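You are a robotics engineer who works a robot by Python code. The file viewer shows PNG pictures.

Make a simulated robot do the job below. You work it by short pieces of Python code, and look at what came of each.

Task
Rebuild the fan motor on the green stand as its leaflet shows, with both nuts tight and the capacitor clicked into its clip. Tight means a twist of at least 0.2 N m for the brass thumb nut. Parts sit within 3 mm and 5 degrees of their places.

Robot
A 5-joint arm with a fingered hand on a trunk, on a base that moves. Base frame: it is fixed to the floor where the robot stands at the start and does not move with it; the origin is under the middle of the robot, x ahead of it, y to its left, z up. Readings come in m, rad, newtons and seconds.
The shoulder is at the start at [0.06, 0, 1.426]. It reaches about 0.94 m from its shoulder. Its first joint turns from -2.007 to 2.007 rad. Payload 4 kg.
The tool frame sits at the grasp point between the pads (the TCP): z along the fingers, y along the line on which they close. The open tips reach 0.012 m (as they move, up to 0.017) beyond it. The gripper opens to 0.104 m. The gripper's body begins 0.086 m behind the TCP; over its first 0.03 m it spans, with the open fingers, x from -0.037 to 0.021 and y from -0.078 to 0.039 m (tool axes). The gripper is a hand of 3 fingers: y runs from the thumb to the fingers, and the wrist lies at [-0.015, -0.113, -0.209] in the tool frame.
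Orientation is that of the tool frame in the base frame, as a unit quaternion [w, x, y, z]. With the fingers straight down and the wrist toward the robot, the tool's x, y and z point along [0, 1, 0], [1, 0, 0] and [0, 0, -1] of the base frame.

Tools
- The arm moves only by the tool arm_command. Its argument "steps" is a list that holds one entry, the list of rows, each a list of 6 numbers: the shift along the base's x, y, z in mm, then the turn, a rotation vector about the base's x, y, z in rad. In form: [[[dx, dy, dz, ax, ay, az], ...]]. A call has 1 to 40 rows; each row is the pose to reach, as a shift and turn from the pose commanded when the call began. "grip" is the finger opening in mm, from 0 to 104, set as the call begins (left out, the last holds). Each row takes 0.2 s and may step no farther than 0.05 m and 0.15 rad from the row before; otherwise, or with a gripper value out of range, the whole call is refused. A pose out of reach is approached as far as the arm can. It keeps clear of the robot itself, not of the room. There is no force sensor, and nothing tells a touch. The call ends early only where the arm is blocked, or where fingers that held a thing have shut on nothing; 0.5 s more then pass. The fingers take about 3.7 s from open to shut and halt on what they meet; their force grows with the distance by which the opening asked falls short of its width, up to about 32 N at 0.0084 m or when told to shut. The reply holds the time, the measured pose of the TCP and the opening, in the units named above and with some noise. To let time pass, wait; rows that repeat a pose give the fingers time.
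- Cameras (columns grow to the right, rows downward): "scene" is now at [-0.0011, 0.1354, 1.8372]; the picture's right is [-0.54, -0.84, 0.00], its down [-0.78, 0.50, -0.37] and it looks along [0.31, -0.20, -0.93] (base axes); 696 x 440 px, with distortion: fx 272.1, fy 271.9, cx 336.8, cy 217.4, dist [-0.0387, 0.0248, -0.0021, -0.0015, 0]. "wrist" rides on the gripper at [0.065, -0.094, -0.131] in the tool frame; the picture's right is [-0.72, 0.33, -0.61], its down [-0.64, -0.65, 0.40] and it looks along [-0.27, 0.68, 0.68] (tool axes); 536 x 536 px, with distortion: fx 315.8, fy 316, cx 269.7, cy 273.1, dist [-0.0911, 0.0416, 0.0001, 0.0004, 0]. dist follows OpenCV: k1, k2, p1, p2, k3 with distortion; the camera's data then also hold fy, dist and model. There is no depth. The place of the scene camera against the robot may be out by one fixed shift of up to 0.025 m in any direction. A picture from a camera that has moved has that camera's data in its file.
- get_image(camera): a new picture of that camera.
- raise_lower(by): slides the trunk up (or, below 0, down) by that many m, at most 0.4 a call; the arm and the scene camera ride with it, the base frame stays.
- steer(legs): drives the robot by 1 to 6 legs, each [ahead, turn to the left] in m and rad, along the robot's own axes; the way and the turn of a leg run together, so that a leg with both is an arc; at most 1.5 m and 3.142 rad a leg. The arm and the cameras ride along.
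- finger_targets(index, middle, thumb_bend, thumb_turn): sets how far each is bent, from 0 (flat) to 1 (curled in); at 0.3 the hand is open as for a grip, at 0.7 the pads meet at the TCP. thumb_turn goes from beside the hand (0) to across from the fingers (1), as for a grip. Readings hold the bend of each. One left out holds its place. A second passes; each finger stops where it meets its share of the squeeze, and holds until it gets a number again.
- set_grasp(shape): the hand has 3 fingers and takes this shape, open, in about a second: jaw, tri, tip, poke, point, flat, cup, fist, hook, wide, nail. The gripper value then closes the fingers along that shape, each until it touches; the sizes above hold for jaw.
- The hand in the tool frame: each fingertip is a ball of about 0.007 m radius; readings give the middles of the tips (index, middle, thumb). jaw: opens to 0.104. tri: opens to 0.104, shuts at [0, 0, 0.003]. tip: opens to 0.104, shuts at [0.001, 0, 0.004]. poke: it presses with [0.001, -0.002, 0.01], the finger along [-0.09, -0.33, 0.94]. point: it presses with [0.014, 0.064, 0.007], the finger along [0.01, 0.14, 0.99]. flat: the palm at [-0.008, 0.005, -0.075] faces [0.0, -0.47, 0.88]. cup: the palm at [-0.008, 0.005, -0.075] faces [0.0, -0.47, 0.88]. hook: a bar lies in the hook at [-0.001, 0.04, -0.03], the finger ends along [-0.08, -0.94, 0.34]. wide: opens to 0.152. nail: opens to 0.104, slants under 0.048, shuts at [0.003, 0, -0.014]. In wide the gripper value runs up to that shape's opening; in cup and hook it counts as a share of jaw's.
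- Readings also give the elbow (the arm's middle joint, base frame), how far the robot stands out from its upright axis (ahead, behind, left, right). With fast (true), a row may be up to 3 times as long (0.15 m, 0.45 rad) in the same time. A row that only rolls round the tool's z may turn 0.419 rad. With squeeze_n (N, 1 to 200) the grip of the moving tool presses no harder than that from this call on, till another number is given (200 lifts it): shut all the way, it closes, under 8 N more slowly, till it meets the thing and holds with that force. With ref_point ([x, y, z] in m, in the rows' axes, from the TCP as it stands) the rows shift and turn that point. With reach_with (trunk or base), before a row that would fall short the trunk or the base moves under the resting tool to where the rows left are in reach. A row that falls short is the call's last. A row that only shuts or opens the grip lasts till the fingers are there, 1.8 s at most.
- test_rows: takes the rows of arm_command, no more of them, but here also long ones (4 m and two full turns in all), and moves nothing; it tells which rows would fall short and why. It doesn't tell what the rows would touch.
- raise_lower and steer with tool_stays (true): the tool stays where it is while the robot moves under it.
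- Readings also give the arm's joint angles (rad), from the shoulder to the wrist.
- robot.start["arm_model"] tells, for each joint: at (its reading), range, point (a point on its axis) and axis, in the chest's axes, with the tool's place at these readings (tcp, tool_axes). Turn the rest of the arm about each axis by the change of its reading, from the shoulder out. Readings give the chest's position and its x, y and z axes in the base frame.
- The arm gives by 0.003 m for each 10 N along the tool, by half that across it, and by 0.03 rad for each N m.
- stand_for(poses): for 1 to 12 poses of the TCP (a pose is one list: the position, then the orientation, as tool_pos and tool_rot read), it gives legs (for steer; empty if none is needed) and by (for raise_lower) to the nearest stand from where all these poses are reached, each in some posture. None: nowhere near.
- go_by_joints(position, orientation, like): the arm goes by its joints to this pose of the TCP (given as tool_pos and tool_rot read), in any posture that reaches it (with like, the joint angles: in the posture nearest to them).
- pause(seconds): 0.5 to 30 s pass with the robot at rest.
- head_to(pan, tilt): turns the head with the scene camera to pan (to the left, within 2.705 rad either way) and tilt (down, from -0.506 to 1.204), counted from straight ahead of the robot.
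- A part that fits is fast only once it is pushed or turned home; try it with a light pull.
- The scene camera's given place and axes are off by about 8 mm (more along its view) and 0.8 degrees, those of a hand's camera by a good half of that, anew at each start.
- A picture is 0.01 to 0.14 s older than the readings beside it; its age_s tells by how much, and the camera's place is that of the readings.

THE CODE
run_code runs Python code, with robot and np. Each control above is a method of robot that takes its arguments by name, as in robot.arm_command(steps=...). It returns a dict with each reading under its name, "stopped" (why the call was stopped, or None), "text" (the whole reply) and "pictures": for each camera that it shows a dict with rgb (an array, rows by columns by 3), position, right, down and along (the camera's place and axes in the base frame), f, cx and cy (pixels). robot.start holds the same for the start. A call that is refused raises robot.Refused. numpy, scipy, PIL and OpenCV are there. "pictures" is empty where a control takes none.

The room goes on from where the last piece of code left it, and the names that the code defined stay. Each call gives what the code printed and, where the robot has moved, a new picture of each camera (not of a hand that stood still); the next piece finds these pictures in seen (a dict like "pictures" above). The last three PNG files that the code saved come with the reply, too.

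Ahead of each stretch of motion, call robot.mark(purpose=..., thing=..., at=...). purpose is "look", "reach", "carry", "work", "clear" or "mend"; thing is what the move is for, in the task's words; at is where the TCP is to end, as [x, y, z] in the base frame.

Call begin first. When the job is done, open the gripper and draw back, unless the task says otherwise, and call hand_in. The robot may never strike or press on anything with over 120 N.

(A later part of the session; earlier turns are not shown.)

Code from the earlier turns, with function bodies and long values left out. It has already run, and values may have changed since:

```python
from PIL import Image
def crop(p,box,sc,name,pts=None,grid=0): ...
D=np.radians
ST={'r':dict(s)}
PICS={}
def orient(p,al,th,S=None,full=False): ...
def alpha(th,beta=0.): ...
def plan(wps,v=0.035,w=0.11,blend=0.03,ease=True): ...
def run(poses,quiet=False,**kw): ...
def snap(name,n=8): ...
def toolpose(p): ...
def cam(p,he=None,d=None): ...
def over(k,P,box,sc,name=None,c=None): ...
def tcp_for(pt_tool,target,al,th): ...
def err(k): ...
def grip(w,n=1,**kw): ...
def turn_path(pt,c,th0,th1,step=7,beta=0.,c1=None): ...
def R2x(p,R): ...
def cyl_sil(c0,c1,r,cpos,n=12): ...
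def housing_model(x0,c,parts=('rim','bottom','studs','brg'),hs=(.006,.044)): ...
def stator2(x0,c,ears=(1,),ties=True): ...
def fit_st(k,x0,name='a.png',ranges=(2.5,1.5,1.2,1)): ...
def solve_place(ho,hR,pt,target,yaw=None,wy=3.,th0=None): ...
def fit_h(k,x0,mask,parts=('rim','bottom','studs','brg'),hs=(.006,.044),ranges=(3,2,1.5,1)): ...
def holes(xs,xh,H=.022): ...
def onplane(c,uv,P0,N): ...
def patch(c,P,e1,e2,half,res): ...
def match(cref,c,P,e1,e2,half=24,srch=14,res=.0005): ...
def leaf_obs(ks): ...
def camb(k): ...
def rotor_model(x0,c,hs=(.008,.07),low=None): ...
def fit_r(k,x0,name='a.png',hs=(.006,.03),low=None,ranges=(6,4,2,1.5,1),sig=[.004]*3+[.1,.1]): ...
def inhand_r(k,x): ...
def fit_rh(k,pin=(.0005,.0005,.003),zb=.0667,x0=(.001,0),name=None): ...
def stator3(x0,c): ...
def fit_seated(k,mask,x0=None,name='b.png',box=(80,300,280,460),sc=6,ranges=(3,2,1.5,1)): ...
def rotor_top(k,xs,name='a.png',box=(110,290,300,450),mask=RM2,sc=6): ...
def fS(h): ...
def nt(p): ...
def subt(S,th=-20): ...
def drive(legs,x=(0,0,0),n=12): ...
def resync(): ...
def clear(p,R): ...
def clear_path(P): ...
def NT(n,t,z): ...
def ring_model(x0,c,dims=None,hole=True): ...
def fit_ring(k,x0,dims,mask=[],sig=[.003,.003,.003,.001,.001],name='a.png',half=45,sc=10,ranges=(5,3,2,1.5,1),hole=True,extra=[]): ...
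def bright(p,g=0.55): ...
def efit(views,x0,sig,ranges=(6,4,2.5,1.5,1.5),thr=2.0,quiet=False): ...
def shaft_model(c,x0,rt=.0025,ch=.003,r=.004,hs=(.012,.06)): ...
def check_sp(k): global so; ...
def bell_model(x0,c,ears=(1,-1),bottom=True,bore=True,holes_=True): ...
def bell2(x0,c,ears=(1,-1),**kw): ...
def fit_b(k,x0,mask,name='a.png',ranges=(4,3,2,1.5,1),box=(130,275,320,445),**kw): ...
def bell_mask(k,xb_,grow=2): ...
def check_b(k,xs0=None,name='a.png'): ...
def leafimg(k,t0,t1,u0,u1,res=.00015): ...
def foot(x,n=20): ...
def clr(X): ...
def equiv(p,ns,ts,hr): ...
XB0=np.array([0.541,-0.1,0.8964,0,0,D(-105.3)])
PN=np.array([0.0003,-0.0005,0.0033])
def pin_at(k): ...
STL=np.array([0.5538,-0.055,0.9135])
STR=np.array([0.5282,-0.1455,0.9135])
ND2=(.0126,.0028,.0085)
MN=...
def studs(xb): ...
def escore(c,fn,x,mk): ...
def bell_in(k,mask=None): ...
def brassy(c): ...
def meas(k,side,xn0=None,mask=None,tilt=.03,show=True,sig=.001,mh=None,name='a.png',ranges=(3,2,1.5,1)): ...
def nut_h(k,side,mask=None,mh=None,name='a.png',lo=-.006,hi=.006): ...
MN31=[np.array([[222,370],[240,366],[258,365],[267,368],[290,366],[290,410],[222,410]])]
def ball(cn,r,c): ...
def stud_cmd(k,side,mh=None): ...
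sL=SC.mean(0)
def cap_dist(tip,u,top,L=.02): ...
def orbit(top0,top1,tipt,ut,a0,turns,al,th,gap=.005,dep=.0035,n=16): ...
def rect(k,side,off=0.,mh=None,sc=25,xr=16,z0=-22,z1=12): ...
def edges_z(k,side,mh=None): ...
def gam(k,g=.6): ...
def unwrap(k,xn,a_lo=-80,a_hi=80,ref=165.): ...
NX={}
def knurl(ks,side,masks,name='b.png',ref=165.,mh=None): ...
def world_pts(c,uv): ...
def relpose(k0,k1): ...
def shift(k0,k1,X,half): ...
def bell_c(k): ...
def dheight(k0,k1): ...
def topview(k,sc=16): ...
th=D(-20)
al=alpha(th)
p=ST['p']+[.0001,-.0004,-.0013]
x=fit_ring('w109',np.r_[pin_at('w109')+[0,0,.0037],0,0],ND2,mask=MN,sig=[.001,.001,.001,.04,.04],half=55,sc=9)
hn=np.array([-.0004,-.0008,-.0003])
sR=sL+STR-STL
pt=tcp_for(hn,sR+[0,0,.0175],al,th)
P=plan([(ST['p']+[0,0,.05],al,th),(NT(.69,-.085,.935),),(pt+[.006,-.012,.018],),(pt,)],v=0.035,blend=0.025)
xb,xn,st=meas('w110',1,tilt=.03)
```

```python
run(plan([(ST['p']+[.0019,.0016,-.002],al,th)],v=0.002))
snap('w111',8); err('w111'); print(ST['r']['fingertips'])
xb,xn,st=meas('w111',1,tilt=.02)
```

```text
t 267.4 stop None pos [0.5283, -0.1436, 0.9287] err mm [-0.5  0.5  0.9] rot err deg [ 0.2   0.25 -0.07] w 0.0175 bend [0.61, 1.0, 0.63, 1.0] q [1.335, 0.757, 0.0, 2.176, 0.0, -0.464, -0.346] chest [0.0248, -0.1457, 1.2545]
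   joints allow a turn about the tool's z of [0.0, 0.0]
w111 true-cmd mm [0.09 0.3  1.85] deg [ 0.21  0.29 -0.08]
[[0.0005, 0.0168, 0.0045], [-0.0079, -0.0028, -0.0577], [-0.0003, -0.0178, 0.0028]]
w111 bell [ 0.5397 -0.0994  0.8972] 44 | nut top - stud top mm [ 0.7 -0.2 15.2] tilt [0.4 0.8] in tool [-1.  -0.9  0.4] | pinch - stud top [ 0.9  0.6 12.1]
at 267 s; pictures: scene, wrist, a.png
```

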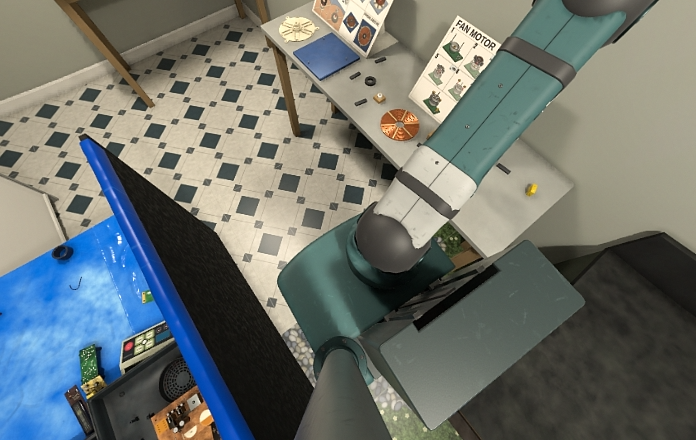

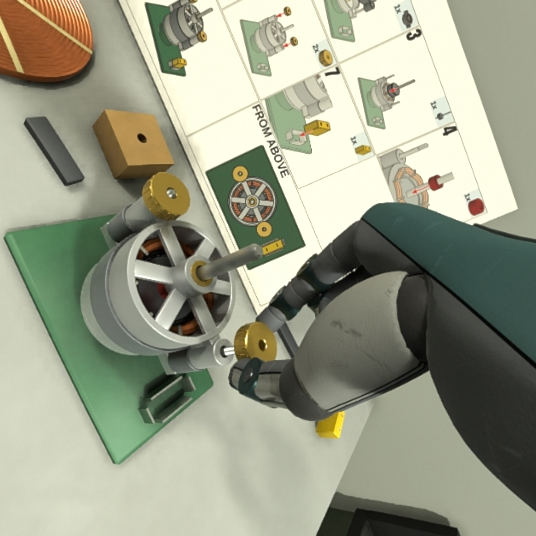

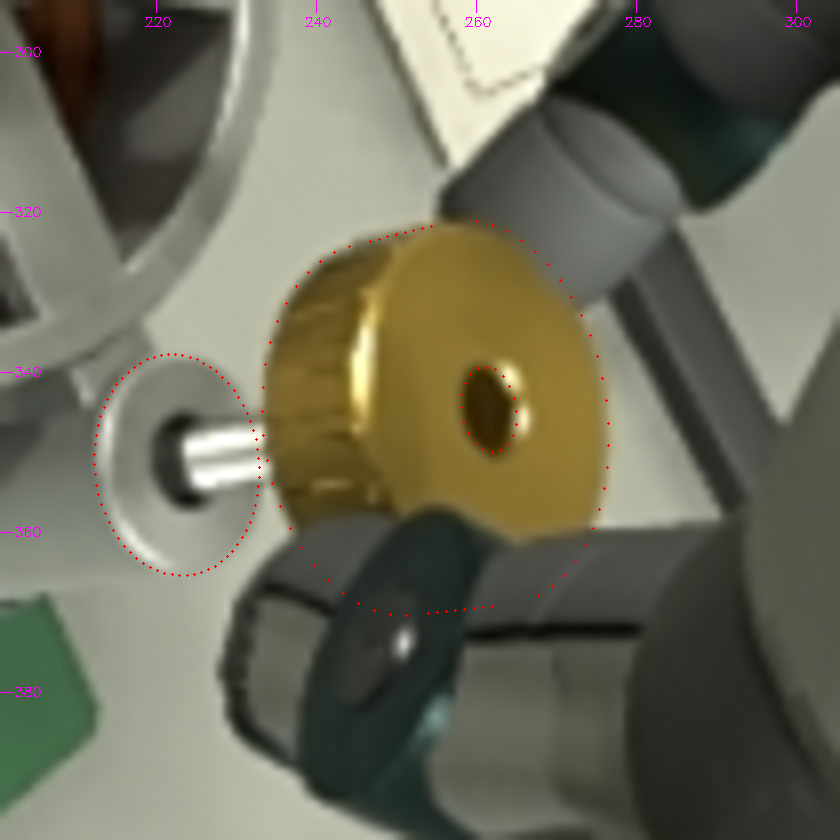

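```python
run(plan([(ST['p']+[-.0002,-.0001,-.007],al,th)],v=0.002))
snap('w112',8); err('w112'); print(ST['r']['fingertips'])
xb,xn,st=meas('w112',1,tilt=.05)
```

```text
t 268.7 stop None pos [0.5283, -0.1453, 0.9192] err mm [-0.3 -1.1 -1.6] rot err deg [ 0.04  0.24 -0.06] w 0.0175 bend [0.61, 1.0, 0.63, 1.0] q [1.337, 0.784, 0.0, 2.166, 0.0, -0.48, -0.349] chest [0.0248, -0.1458, 1.2545]
   joints allow a turn about the tool's z of [0.0, 0.0]
w112 true-cmd mm [ 0.36 -1.35  0.46] deg [ 0.14  0.34 -0.17]
[[0.0005, 0.0168, 0.0045], [-0.0079, -0.0028, -0.0577], [-0.0003, -0.0178, 0.0028]]
w112 bell [ 0.54   -0.1004  0.8966] 43 | nut top - stud top mm [ 0.3 -0.9  7.8] tilt [2.1 1.5] in tool [-1.  -1.1  0. ] | pinch - stud top [ 0.8 -0.3  4.3]
at 269 s; pictures: scene, wrist, a.png
```

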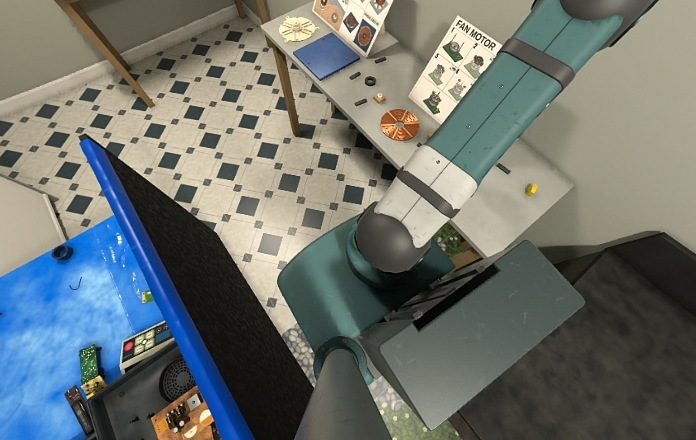

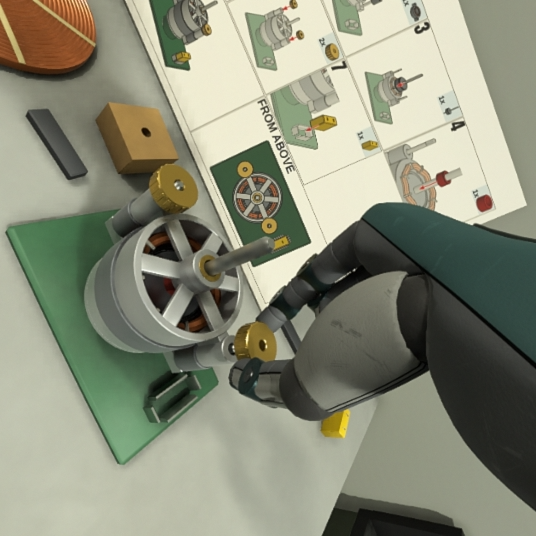

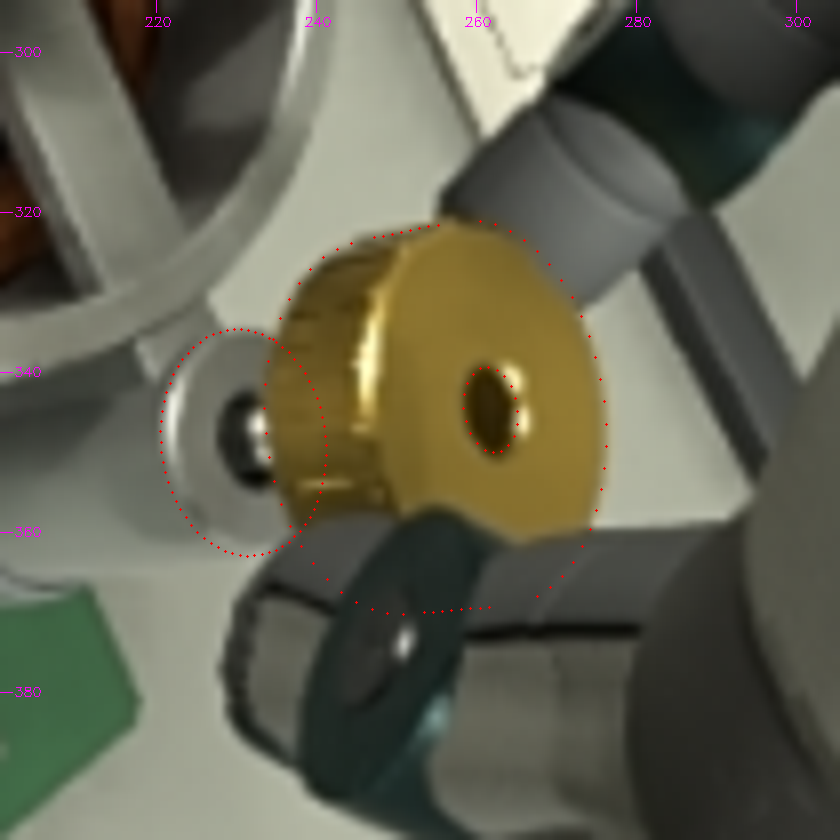

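```python
run(plan([(ST['p']+[-.0001,.0004,-.0074],al,th)],v=0.002))
snap('w113',8); err('w113'); print(ST['r']['fingertips'])
SIDE=1
xb,xn,st=nut_h('w113',1); NX['w113']=xn
```

```text
t 270.2 stop None pos [0.5296, -0.1444, 0.914] err mm [ 1.1 -0.6  0.6] rot err deg [-0.13  0.25  0.14] w 0.0173 bend [0.61, 1.0, 0.63, 1.0] q [1.333, 0.801, 0.0, 2.159, 0.0, -0.49, -0.353] chest [0.0249, -0.1461, 1.2545]
   joints allow a turn about the tool's z of [0.0, 0.0]
w113 true-cmd mm [0.59 0.3  1.03] deg [0.08 0.34 0.2 ]
[[0.0005, 0.0168, 0.0045], [-0.0079, -0.0028, -0.0577], [-0.0009, -0.0176, 0.0029]]
w113 bell [ 0.5398 -0.0997  0.8965] 45 | nut top - stud top mm [-0.  -0.   1.6] tilt [0.8 0.4] in tool [-1.5 -1.7 -0.4] | pinch - stud top [ 1.   1.1 -2.4]
at 270 s; pictures: scene, wrist, a.png
```

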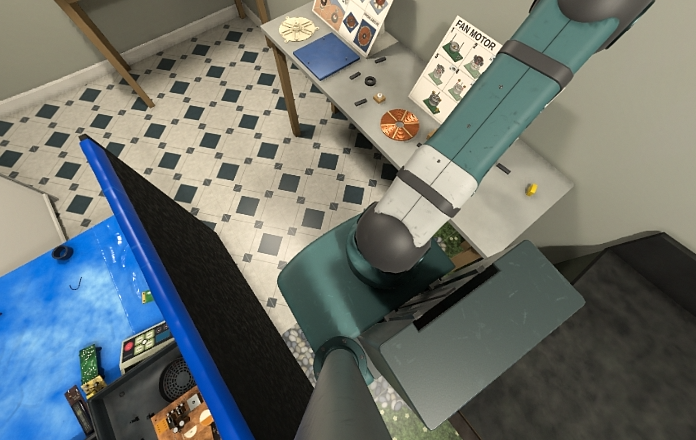

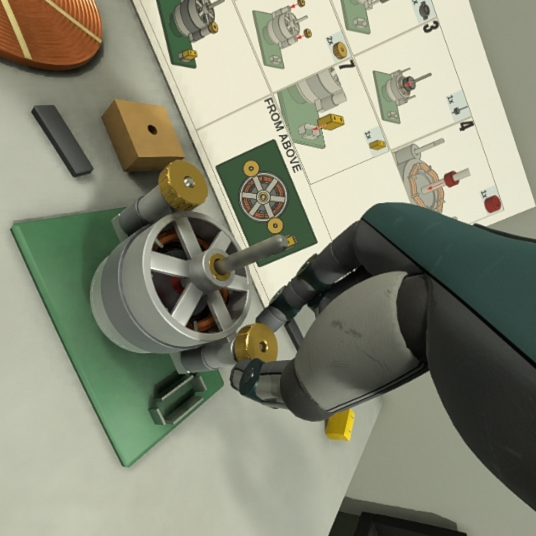

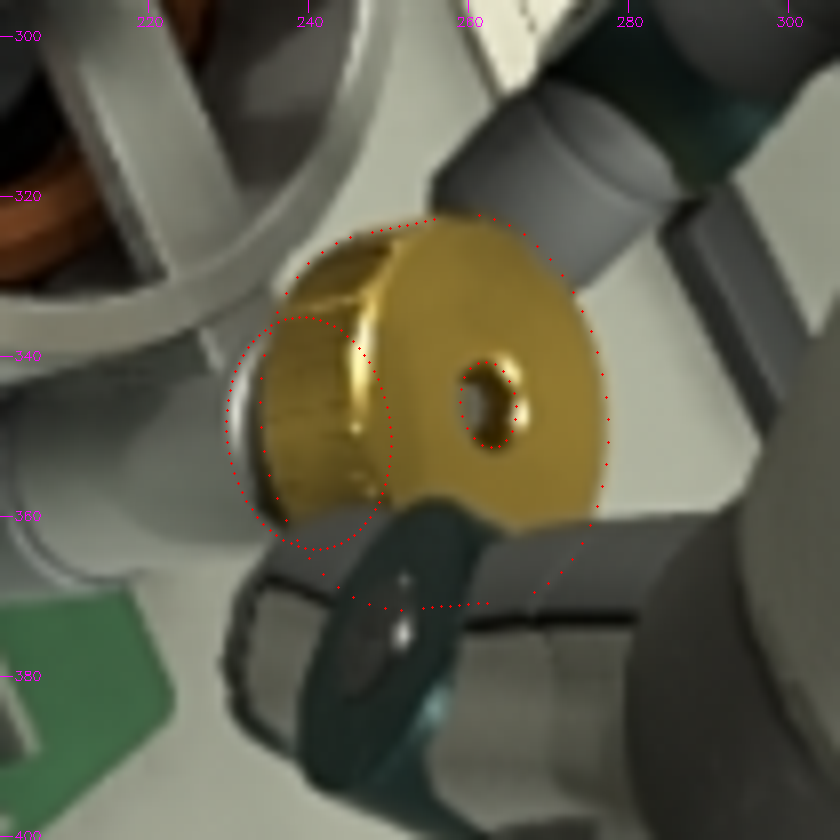

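```python
SC=np.array([stud_cmd(k,1) for k in('w110','w111','w112','w113')]); print((SC*1000).round(1)); sR=SC.mean(0)
c0=ST['p']+ST['R']@PN; cR=np.r_[sR[:2]+[.0004,.0002],c0[2]-.0008]; print(c0,cR)
P=turn_path(PN,c0,-20,-14,c1=cR)+turn_path(PN,cR,-14,42,step=6.3)
robot.mark(purpose='work',thing='second brass thumb nut',at=[float(v) for v in P[-1][0]])
run(P); snap('w114',5); print(ST['r']['fingertips'],D(42))
grip(31,squeeze_n=20); snap('w115',5); print(ST['r']['fingertips'])
th=D(3); al=alpha(th)
run(turn_path(PN,cR,42,3,step=7.8)); snap('w116',6); print(ST['r']['fingertips'])
xb,xn,st=nut_h('w116',1,mask=MN31); NX['w116']=xn; print(stud_cmd('w116',1),sR)
```

```text
[[ 528.  -144.6  913.5]
 [ 527.4 -145.2  912.5]
 [ 527.4 -144.4  913.3]
 [ 527.  -145.4  912.5]]
[ 0.5281 -0.1443  0.9102] [ 0.5279 -0.1447  0.9094]
t 272.7 stop None pos [0.5268, -0.1473, 0.9125] err mm [-0.2 -0.9  0.4] rot err deg [ 0.04  0.09 -0.01] w 0.0178 bend [0.62, 1.0, 0.64, 1.0] q [1.407, 0.876, 0.0, 2.248, 0.0, -0.775, 0.737] chest [0.025, -0.146, 1.2546]
   joints allow a turn about the tool's z of [0.0, 0.0]
[[0.0005, 0.0168, 0.0045], [-0.0085, -0.0016, -0.0589], [-0.0014, -0.0168, 0.0032]] 0.7330382858376184
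t 274.0 stop None pos [0.5265, -0.1466, 0.9125] err mm [-0.5 -0.2  0.4] rot err deg [-0.01  0.2   0.  ] w 0.0286 bend [0.57, 0.94, 0.58, 1.0] q [1.407, 0.876, 0.0, 2.25, 0.0, -0.775, 0.733] chest [0.0247, -0.1458, 1.2545]
   joints allow a turn about the tool's z of [0.0, 0.0]
[[-0.0004, 0.0227, 0.0047], [-0.0095, -0.0039, -0.0487], [-0.0004, -0.024, 0.0021]]
t 275.4 stop None pos [0.5291, -0.1461, 0.9124] err mm [ 0.8 -0.9 -0.2] rot err deg [-0.18  0.03  0.15] w 0.0285 bend [0.57, 0.93, 0.58, 1.0] q [1.367, 0.806, 0.0, 2.152, 0.0, -0.463, 0.049] chest [0.0248, -0.1457, 1.2545]
   joints allow a turn about the tool's z of [0.0, 0.0]
[[-0.0004, 0.0227, 0.0047], [-0.0084, -0.0043, -0.0477], [-0.0004, -0.024, 0.0021]]
w116 bell [ 0.5402 -0.1001  0.8957] 42 | nut top - stud top mm [0.4 0.1 1.8] tilt [1.2 0.1] in tool [ 0.  -1.  -1.9] | pinch - stud top [ 0.9  0.4 -3.4]
[ 0.5269 -0.1451  0.9128] [ 0.5275 -0.1449  0.913 ]
at 275 s; pictures: scene, wrist, a.png
```

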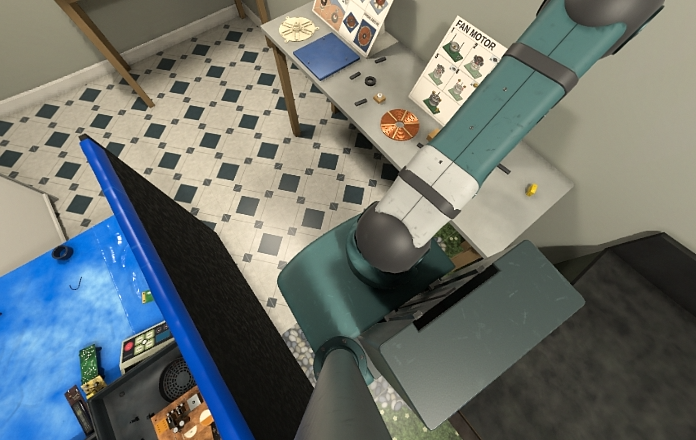

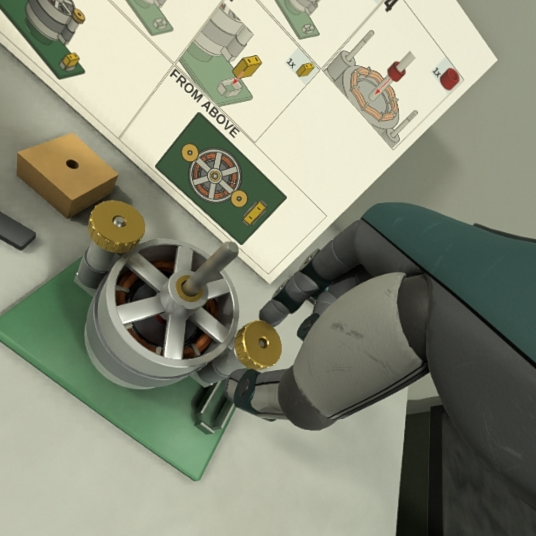

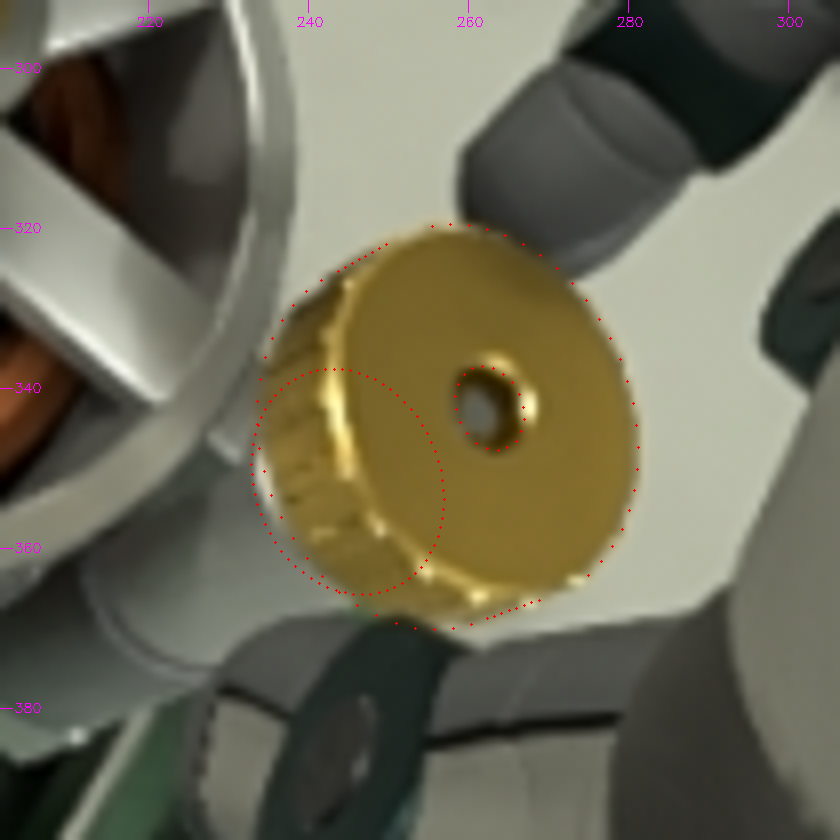

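```python
sR=sR+[-.0002,0,0]; TT=np.array([-.0001,-.024,.0028]); UT=np.array([0,-np.sin(D(30)),-np.cos(D(30))])
a0=np.arctan2(-ST['R'][1,1],-ST['R'][0,1])
O=orbit(sR+[0,0,.0014],sR+[0,0,.0004],TT,UT,a0,2,al,th,gap=.0028,n=18)
print([(round(np.hypot(*(p+R@TT-sR)[:2])*1000,1)) for p,R in O[:19]])
robot.mark(purpose='work',thing='second brass thumb nut',at=[float(v) for v in O[-1][0]])
run(O); snap('w117',6); print(ST['r']['fingertips'])
xb,xn,st=nut_h('w117',1,mask=MN31); NX['w117']=xn
```

```text
[np.float64(15.4), np.float64(15.4), np.float64(15.4), np.float64(15.4), np.float64(15.4), np.float64(15.8), np.float64(16.6), np.float64(17.2), np.float64(17.7), np.float64(17.8), np.float64(17.6), np.float64(17.1), np.float64(16.3), np.float64(15.6), np.float64(15.4), np.float64(15.4), np.float64(15.4), np.float64(15.4), np.float64(15.4)]
t 283.2 stop None pos [0.5357, -0.1475, 0.9144] err mm [-0.  -0.9  1.7] rot err deg [ 0.15 -0.    0.1 ] w 0.0298 bend [0.57, 0.93, 0.57, 1.0] q [1.367, 0.812, 0.0, 2.131, 0.0, -0.449, 0.051] chest [0.0245, -0.1459, 1.2545]
   joints allow a turn about the tool's z of [0.0, 0.0]
[[-0.0004, 0.0227, 0.0047], [-0.0084, -0.0043, -0.0477], [-0.0008, -0.025, 0.0028]]
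w117 bell [ 0.5409 -0.0992  0.8975] 41 | nut top - stud top mm [0.3 0.1 0.9] tilt [0.5 1.1] in tool [-0.2 -7.9 -0.9] | pinch - stud top [ 7.7 -0.8 -3.3]
at 283 s; pictures: scene, wrist, a.png
```

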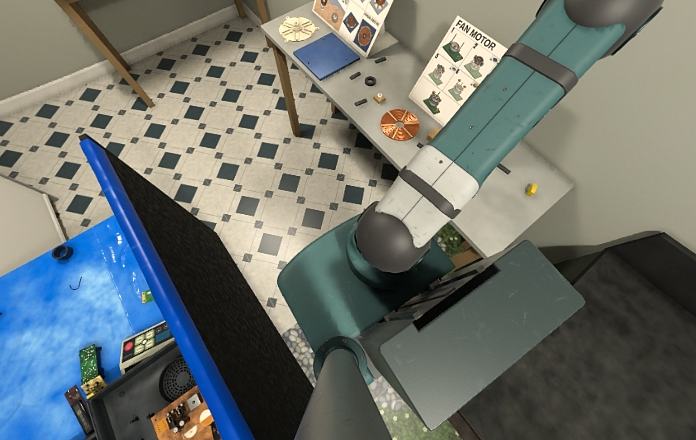

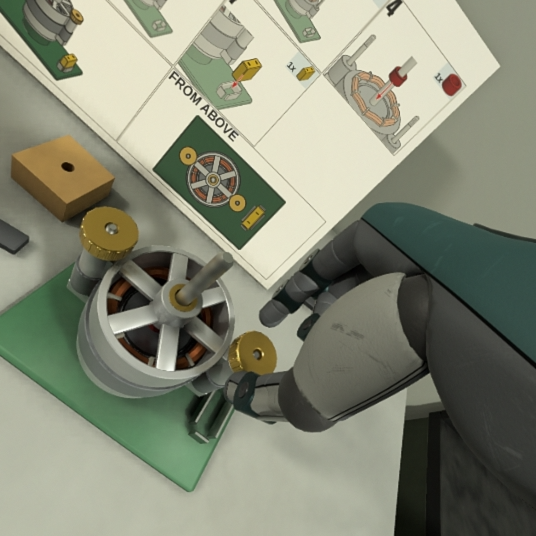

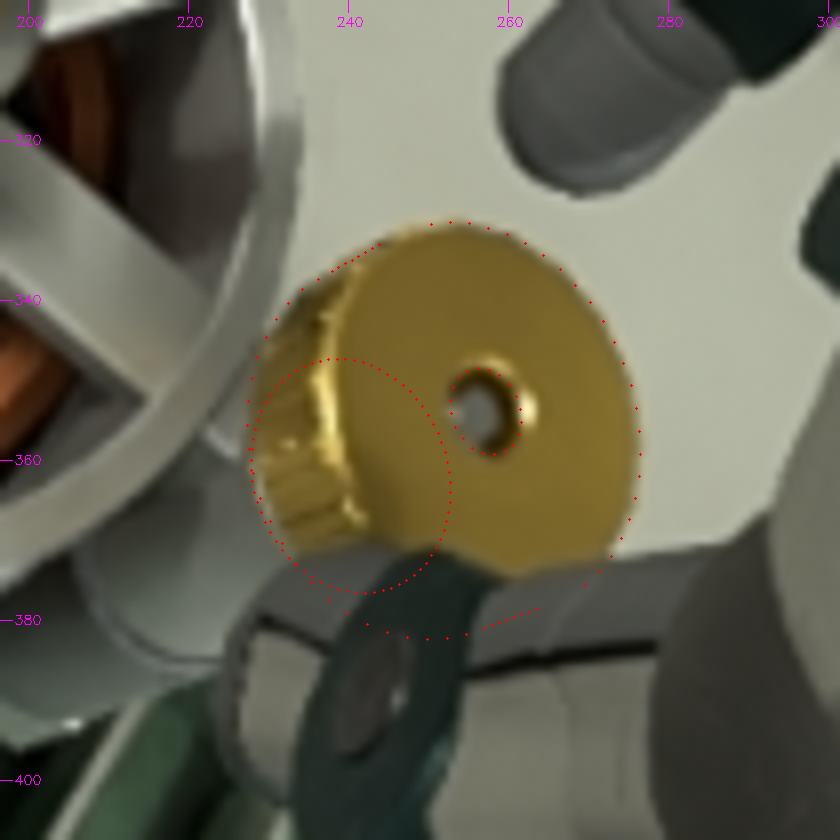

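```python
O=orbit(sR+[0,0,.0004],sR+[0,0,-.0006],TT,UT,a0,2,al,th,gap=.0022,n=18)[1:]
run(O); snap('w118',6); print(ST['r']['fingertips'])
xb,xn,st=nut_h('w118',1,mask=MN31); NX['w118']=xn
xl=nut_h('w118',0,mask=[],name=None)
Image.fromarray(np.hstack([(255*(rect(k,1,sc=12,z1=16,z0=-28)/255.)**.7).astype(np.uint8) for k in('w116','w117','w118')])).save('c.png')
```

```text
t 290.9 stop None pos [0.5353, -0.1472, 0.9114] err mm [-1.  -0.5 -0.3] rot err deg [-0.01  0.01  0.17] w 0.0296 bend [0.57, 0.93, 0.57, 1.0] q [1.368, 0.817, 0.0, 2.128, 0.0, -0.449, 0.051] chest [0.0246, -0.1458, 1.2545]
   joints allow a turn about the tool's z of [0.0, 0.0]
[[-0.0004, 0.0227, 0.0047], [-0.0084, -0.0043, -0.0477], [0.0016, -0.025, 0.0022]]
w118 bell [ 0.5393 -0.1001  0.8967] 41 | nut top - stud top mm [ 0.2  0.1 -0.1] tilt [0.6 0.6] in tool [ 0.2 -7.9 -1.9] | pinch - stud top [ 7.6 -1.1 -5.2]
w118 bell [ 0.5393 -0.1001  0.8967] 41 | nut top - stud top mm [ 0.1 -0.4 -1.7] tilt [-0.2 -1.1] in tool [93.4 -1.1  2.8] | pinch - stud top [-17.  -91.8  -5.2]
at 291 s; pictures: scene, wrist, a.png, c.png
```

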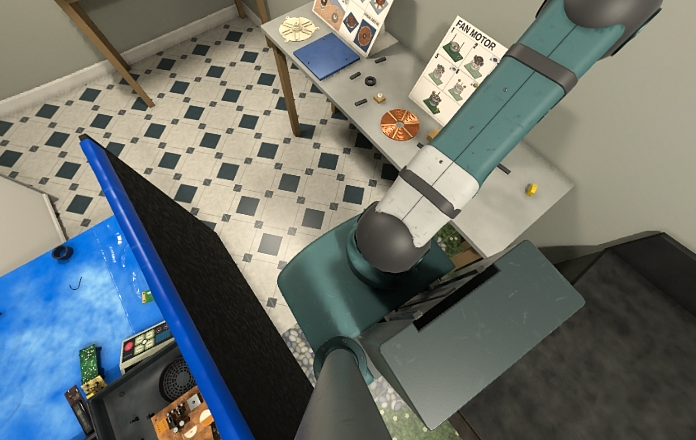

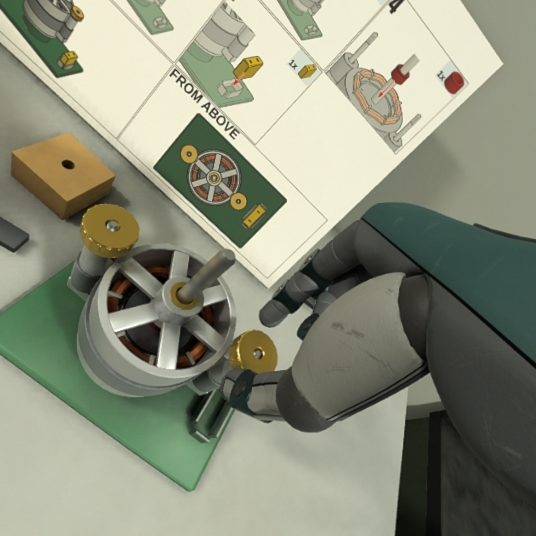

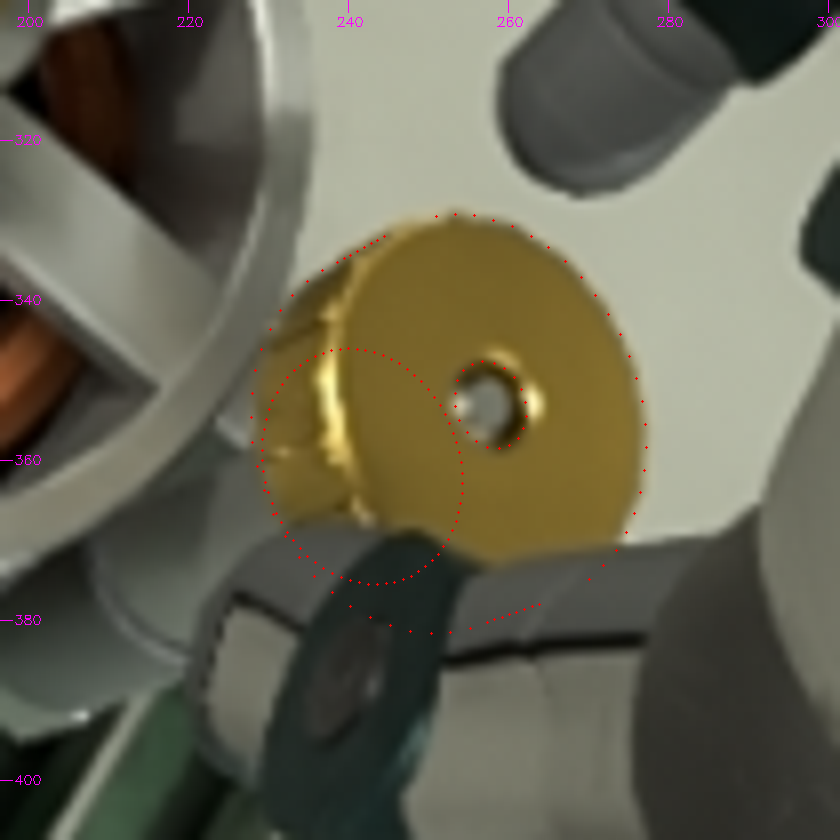

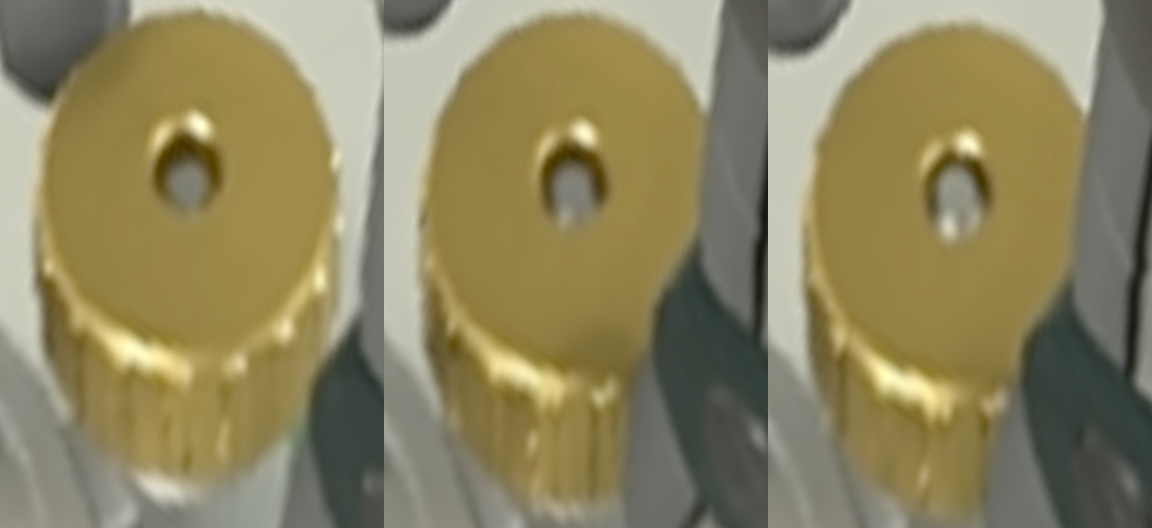

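```python
O=orbit(sR+[0,0,-.0005],sR+[0,0,-.0014],TT,UT,a0,2,al,th,gap=.0022,n=18)[1:]
run(O); snap('w119',6); print(ST['r']['fingertips'])
xb,xn,st=nut_h('w119',1,mask=MN31); NX['w119']=xn
if ST['r']['stopped'] is None and -.0016<xn[2]-st[2]<-.0005:
    O=orbit(sR+[0,0,-.0014],sR+[0,0,-.0021],TT,UT,a0,2,al,th,gap=.0022,n=18)[1:]
    run(O); snap('w120',6); print(ST['r']['fingertips'])
    xb,xn,st=nut_h('w120',1,mask=MN31); NX['w120']=xn
    Image.fromarray(np.hstack([(255*(rect(k,1,sc=12,z1=16,z0=-28)/255.)**.7).astype(np.uint8) for k in('w118','w119','w120')])).save('c.png')
```

```text
t 298.6 stop None pos [0.5355, -0.147, 0.911] err mm [-0.8 -0.3  0.1] rot err deg [-0.1  -0.06  0.17] w 0.0282 bend [0.57, 0.93, 0.59, 1.0] q [1.368, 0.819, 0.0, 2.128, 0.0, -0.452, 0.051] chest [0.0244, -0.1458, 1.2545]
   joints allow a turn about the tool's z of [0.0, 0.0]
[[-0.0004, 0.0227, 0.0047], [-0.0084, -0.0043, -0.0477], [0.0005, -0.0251, 0.0039]]
w119 bell [ 0.5414 -0.0997  0.8981] 41 | nut top - stud top mm [ 0.1  0.  -0.7] tilt [0.5 0.4] in tool [-0.1 -8.  -1.5] | pinch - stud top [ 7.6 -0.9 -5.5]
t 306.3 stop None pos [0.5351, -0.1473, 0.9101] err mm [-1.2 -0.6 -0.1] rot err deg [-0.12 -0.22  0.17] w 0.0288 bend [0.57, 0.93, 0.58, 1.0] q [1.368, 0.819, 0.0, 2.129, 0.0, -0.454, 0.049] chest [0.0246, -0.1458, 1.2545]
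   joints allow a turn about the tool's z of [0.0, 0.0]
[[-0.0004, 0.0227, 0.0047], [-0.0084, -0.0043, -0.0477], [0.0005, -0.0251, 0.0039]]
w120 bell [ 0.5414 -0.0993  0.8988] 41 | nut top - stud top mm [ 0.2  0.  -0.9] tilt [0.4 0.6] in tool [ 0.9 -7.8 -2.4] | pinch - stud top [ 7.3 -1.7 -6.7]
at 306 s; pictures: scene, wrist, a.png, c.png
```

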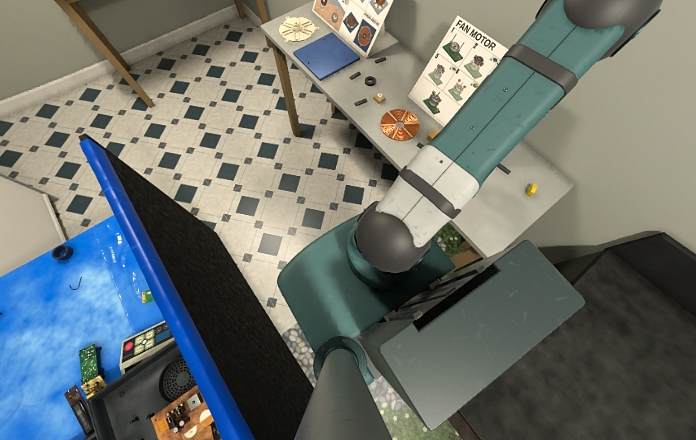

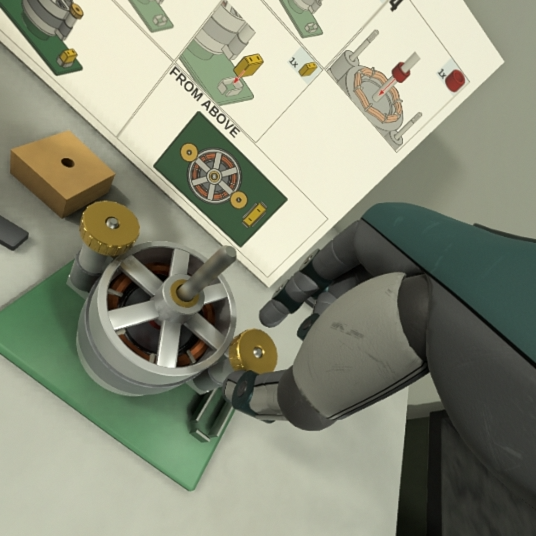

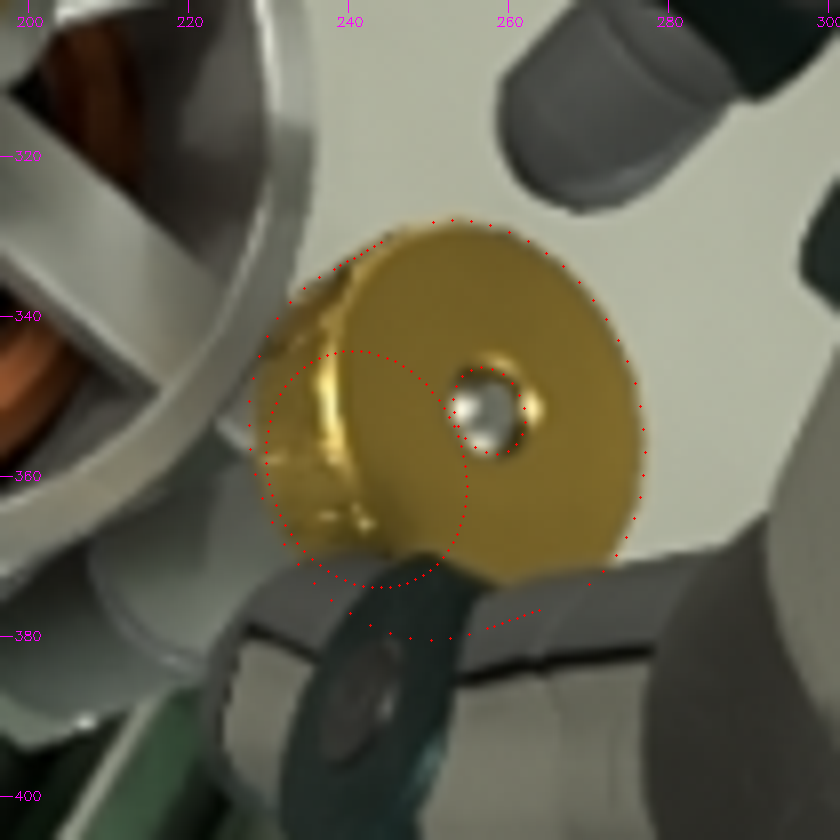

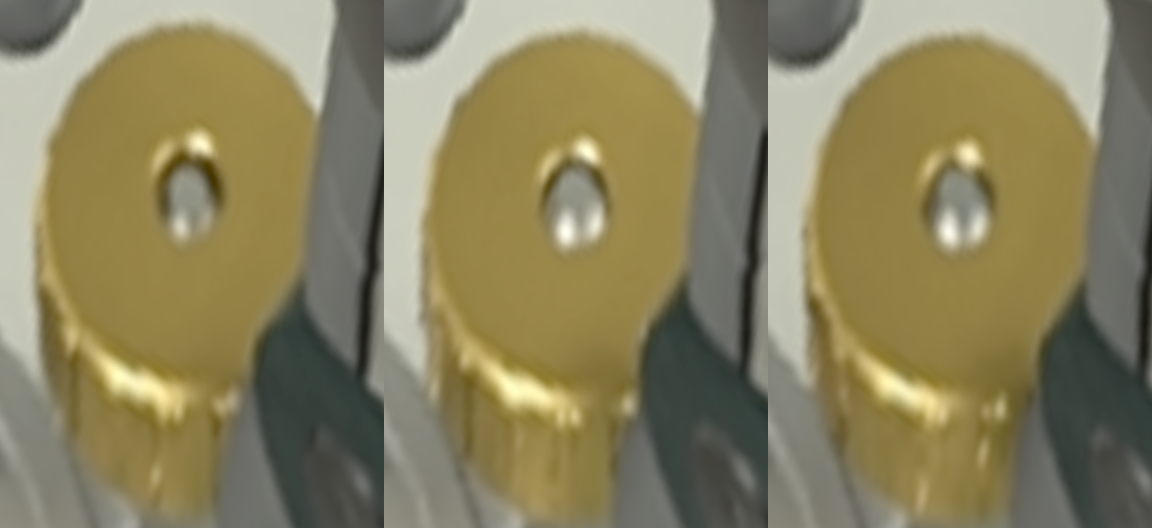

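```python
cT=sR+[.0002,.0002,-.0052]; cur=ST['p']+ST['R']@PN
run(turn_path(PN,cur,3,-18,step=7,c1=cT),quiet=True)
grip(0,squeeze_n=15,quiet=True); snap('w121',5); print(ST['r']['fingertips'],ST['r']['joint angles'][6]-D(-18))
def lag(t): r=ST['r']; print('  th',t,'roll lag',round(r['joint angles'][6]-D(t),4),'pos err',np.round((np.array(r['tool_pos'])-ST['p'])*1000,1),'tips',r['fingertips'],r['stopped'])
for k,(t0,t1) in (('w122',(-18,-6)),('w123',(-6,6))):
    run(turn_path(PN,cT,t0,t1,step=6),quiet=True); snap(k,5); lag(t1)
knurl(['w120','w121','w122','w123'],1,[MN31,MN,MN,MN],ref=140.)
Image.fromarray(np.hstack([topview(k) for k in('w121','w122','w123')])).save('c.png')
```

```text
[[0.0015, 0.0186, 0.0043], [-0.0095, -0.005, -0.0519], [0.0008, -0.0155, 0.0033]] -0.004840734641020694
  th -6 roll lag -0.0053 pos err [-0.8 -0.1 -1. ] tips [[0.0003, 0.0176, 0.004], [-0.0087, -0.0029, -0.0585], [-0.0011, -0.0176, 0.0033]] None
  th 6 roll lag 0.0003 pos err [-0.4  0.2 -0.8] tips [[-0.0004, 0.0172, 0.0046], [-0.0087, -0.0029, -0.0585], [-0.0013, -0.0158, 0.0031]] None
w121 bell [ 0.5415 -0.1002  0.8962] 45 | nut top - stud top mm [ 0. -0. -1.] tilt [0.1 0. ] in tool [-1.2 -0.  -1.5] | pinch - stud top [-0.5  0.5 -6.1]
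w122 bell [ 0.5414 -0.1001  0.8964] 44 | nut top - stud top mm [ 0.1 -0.  -1.2] tilt [0.2 0.4] in tool [-0.8 -0.6 -1.5] | pinch - stud top [ 0.3  0.7 -6.1]
w123 bell [ 0.5402 -0.1007  0.8978] 44 | nut top - stud top mm [ 0.2  0.1 -0.7] tilt [0.9 0.1] in tool [-0.1 -0.9 -1.8] | pinch - stud top [ 0.8  0.7 -5.8]
at 310 s; pictures: scene, wrist, b.png, c.png
```

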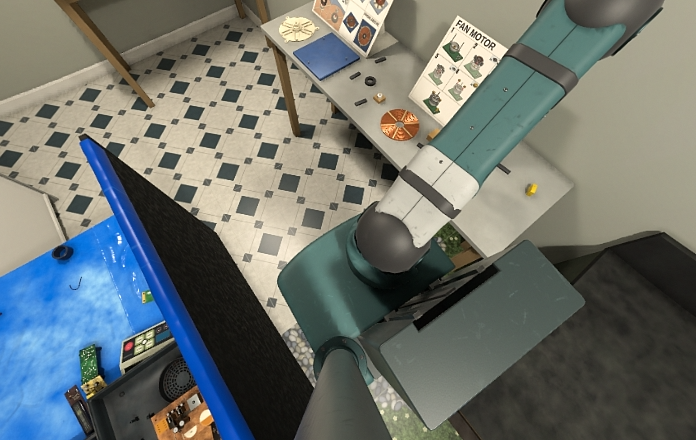

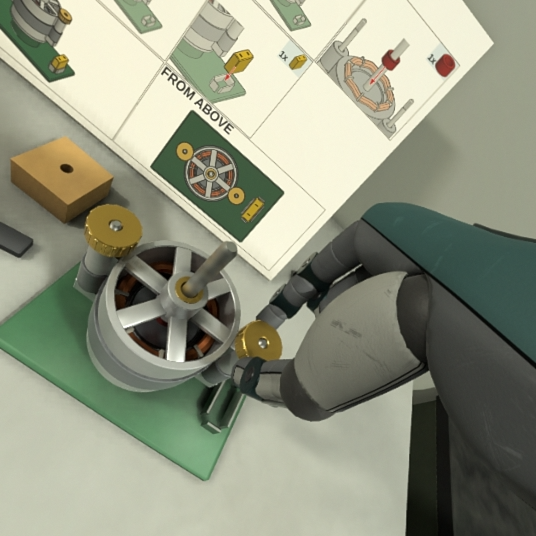

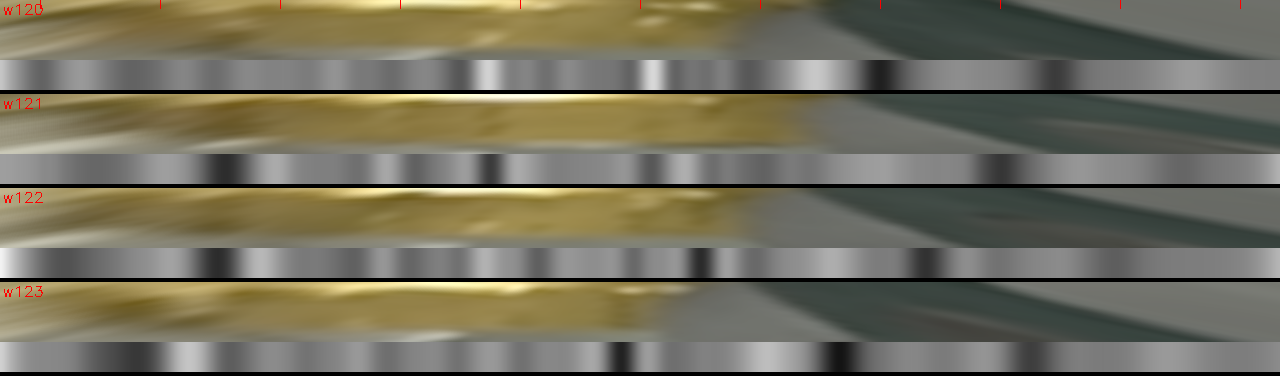

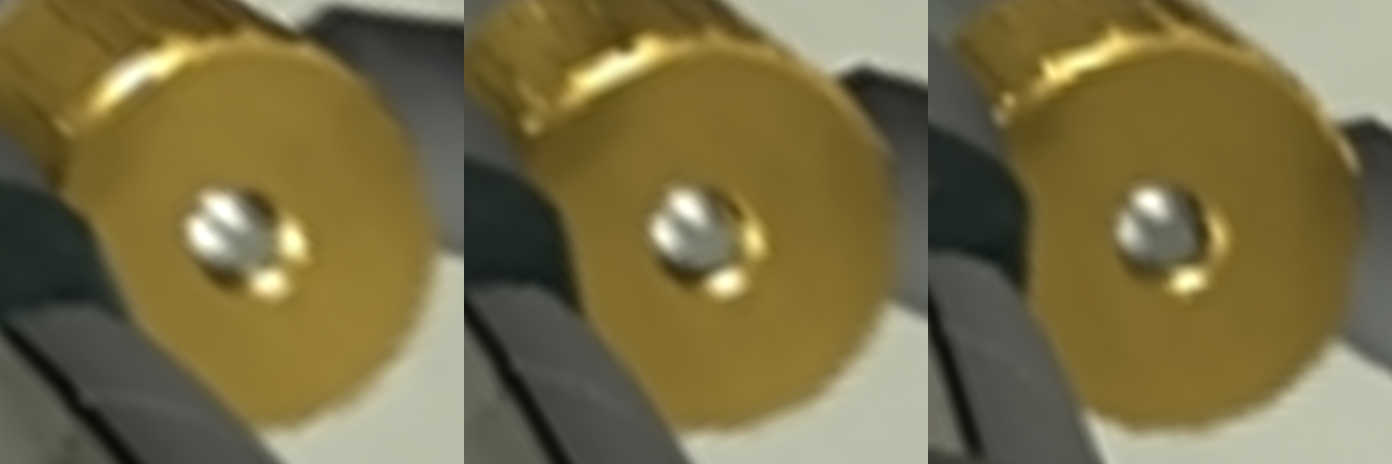

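```python
def relb(k0,k1):
    a0_,R0_=toolpose(PICS[k0]); a1_,R1_=toolpose(PICS[k1]); print(k0,k1,'hand vs bell mm',(((a1_-bell_in(k1)[0][:3])-(a0_-bell_in(k0)[0][:3]))*1000).round(2))
run(plan([(ST['p']+[0,0,.004],)],v=0.002)); snap('w124',5); print(ST['r']['fingertips'])
relpose('w123','w124'); relb('w123','w124')
xb,xn,st=nut_h('w124',1,name=None); NX['w124']=xn
Image.fromarray(np.hstack([crop(gam(k,.7),(210,280,310,410),7,None,grid=20) for k in('w123','w124')])).save('a.png')
```

```text
t 311.2 stop None pos [0.5278, -0.1457, 0.9133] err mm [-0.  -0.4 -1.7] rot err deg [-0.07  0.36  0.1 ] w 0.0181 bend [0.61, 1.0, 0.63, 1.0] q [1.372, 0.805, 0.0, 2.157, 0.0, -0.464, 0.101] chest [0.0241, -0.1462, 1.255]
   joints allow a turn about the tool's z of [0.0, 0.0]
[[0.0004, 0.0181, 0.0042], [-0.0087, -0.0029, -0.0585], [0.0006, -0.0157, 0.0035]]
w123 w124 n 238 res 0.072 dp mm [-0.35 -0.33  1.77] dr deg [-0.072  0.066  0.061] | by readings [-0.77  0.23  1.91] [-0.17   0.084  0.096]
w123 w124 hand vs bell mm [-0.42 -0.29  1.87]
w124 bell [ 0.5399 -0.1001  0.8978] 43 | nut top - stud top mm [ 0.2  0.1 -0.8] tilt [0.5 0.3] in tool [ 0.2 -0.5  0.1] | pinch - stud top [ 0.2  0.4 -3.9]
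at 311 s; pictures: scene, wrist, a.png
```

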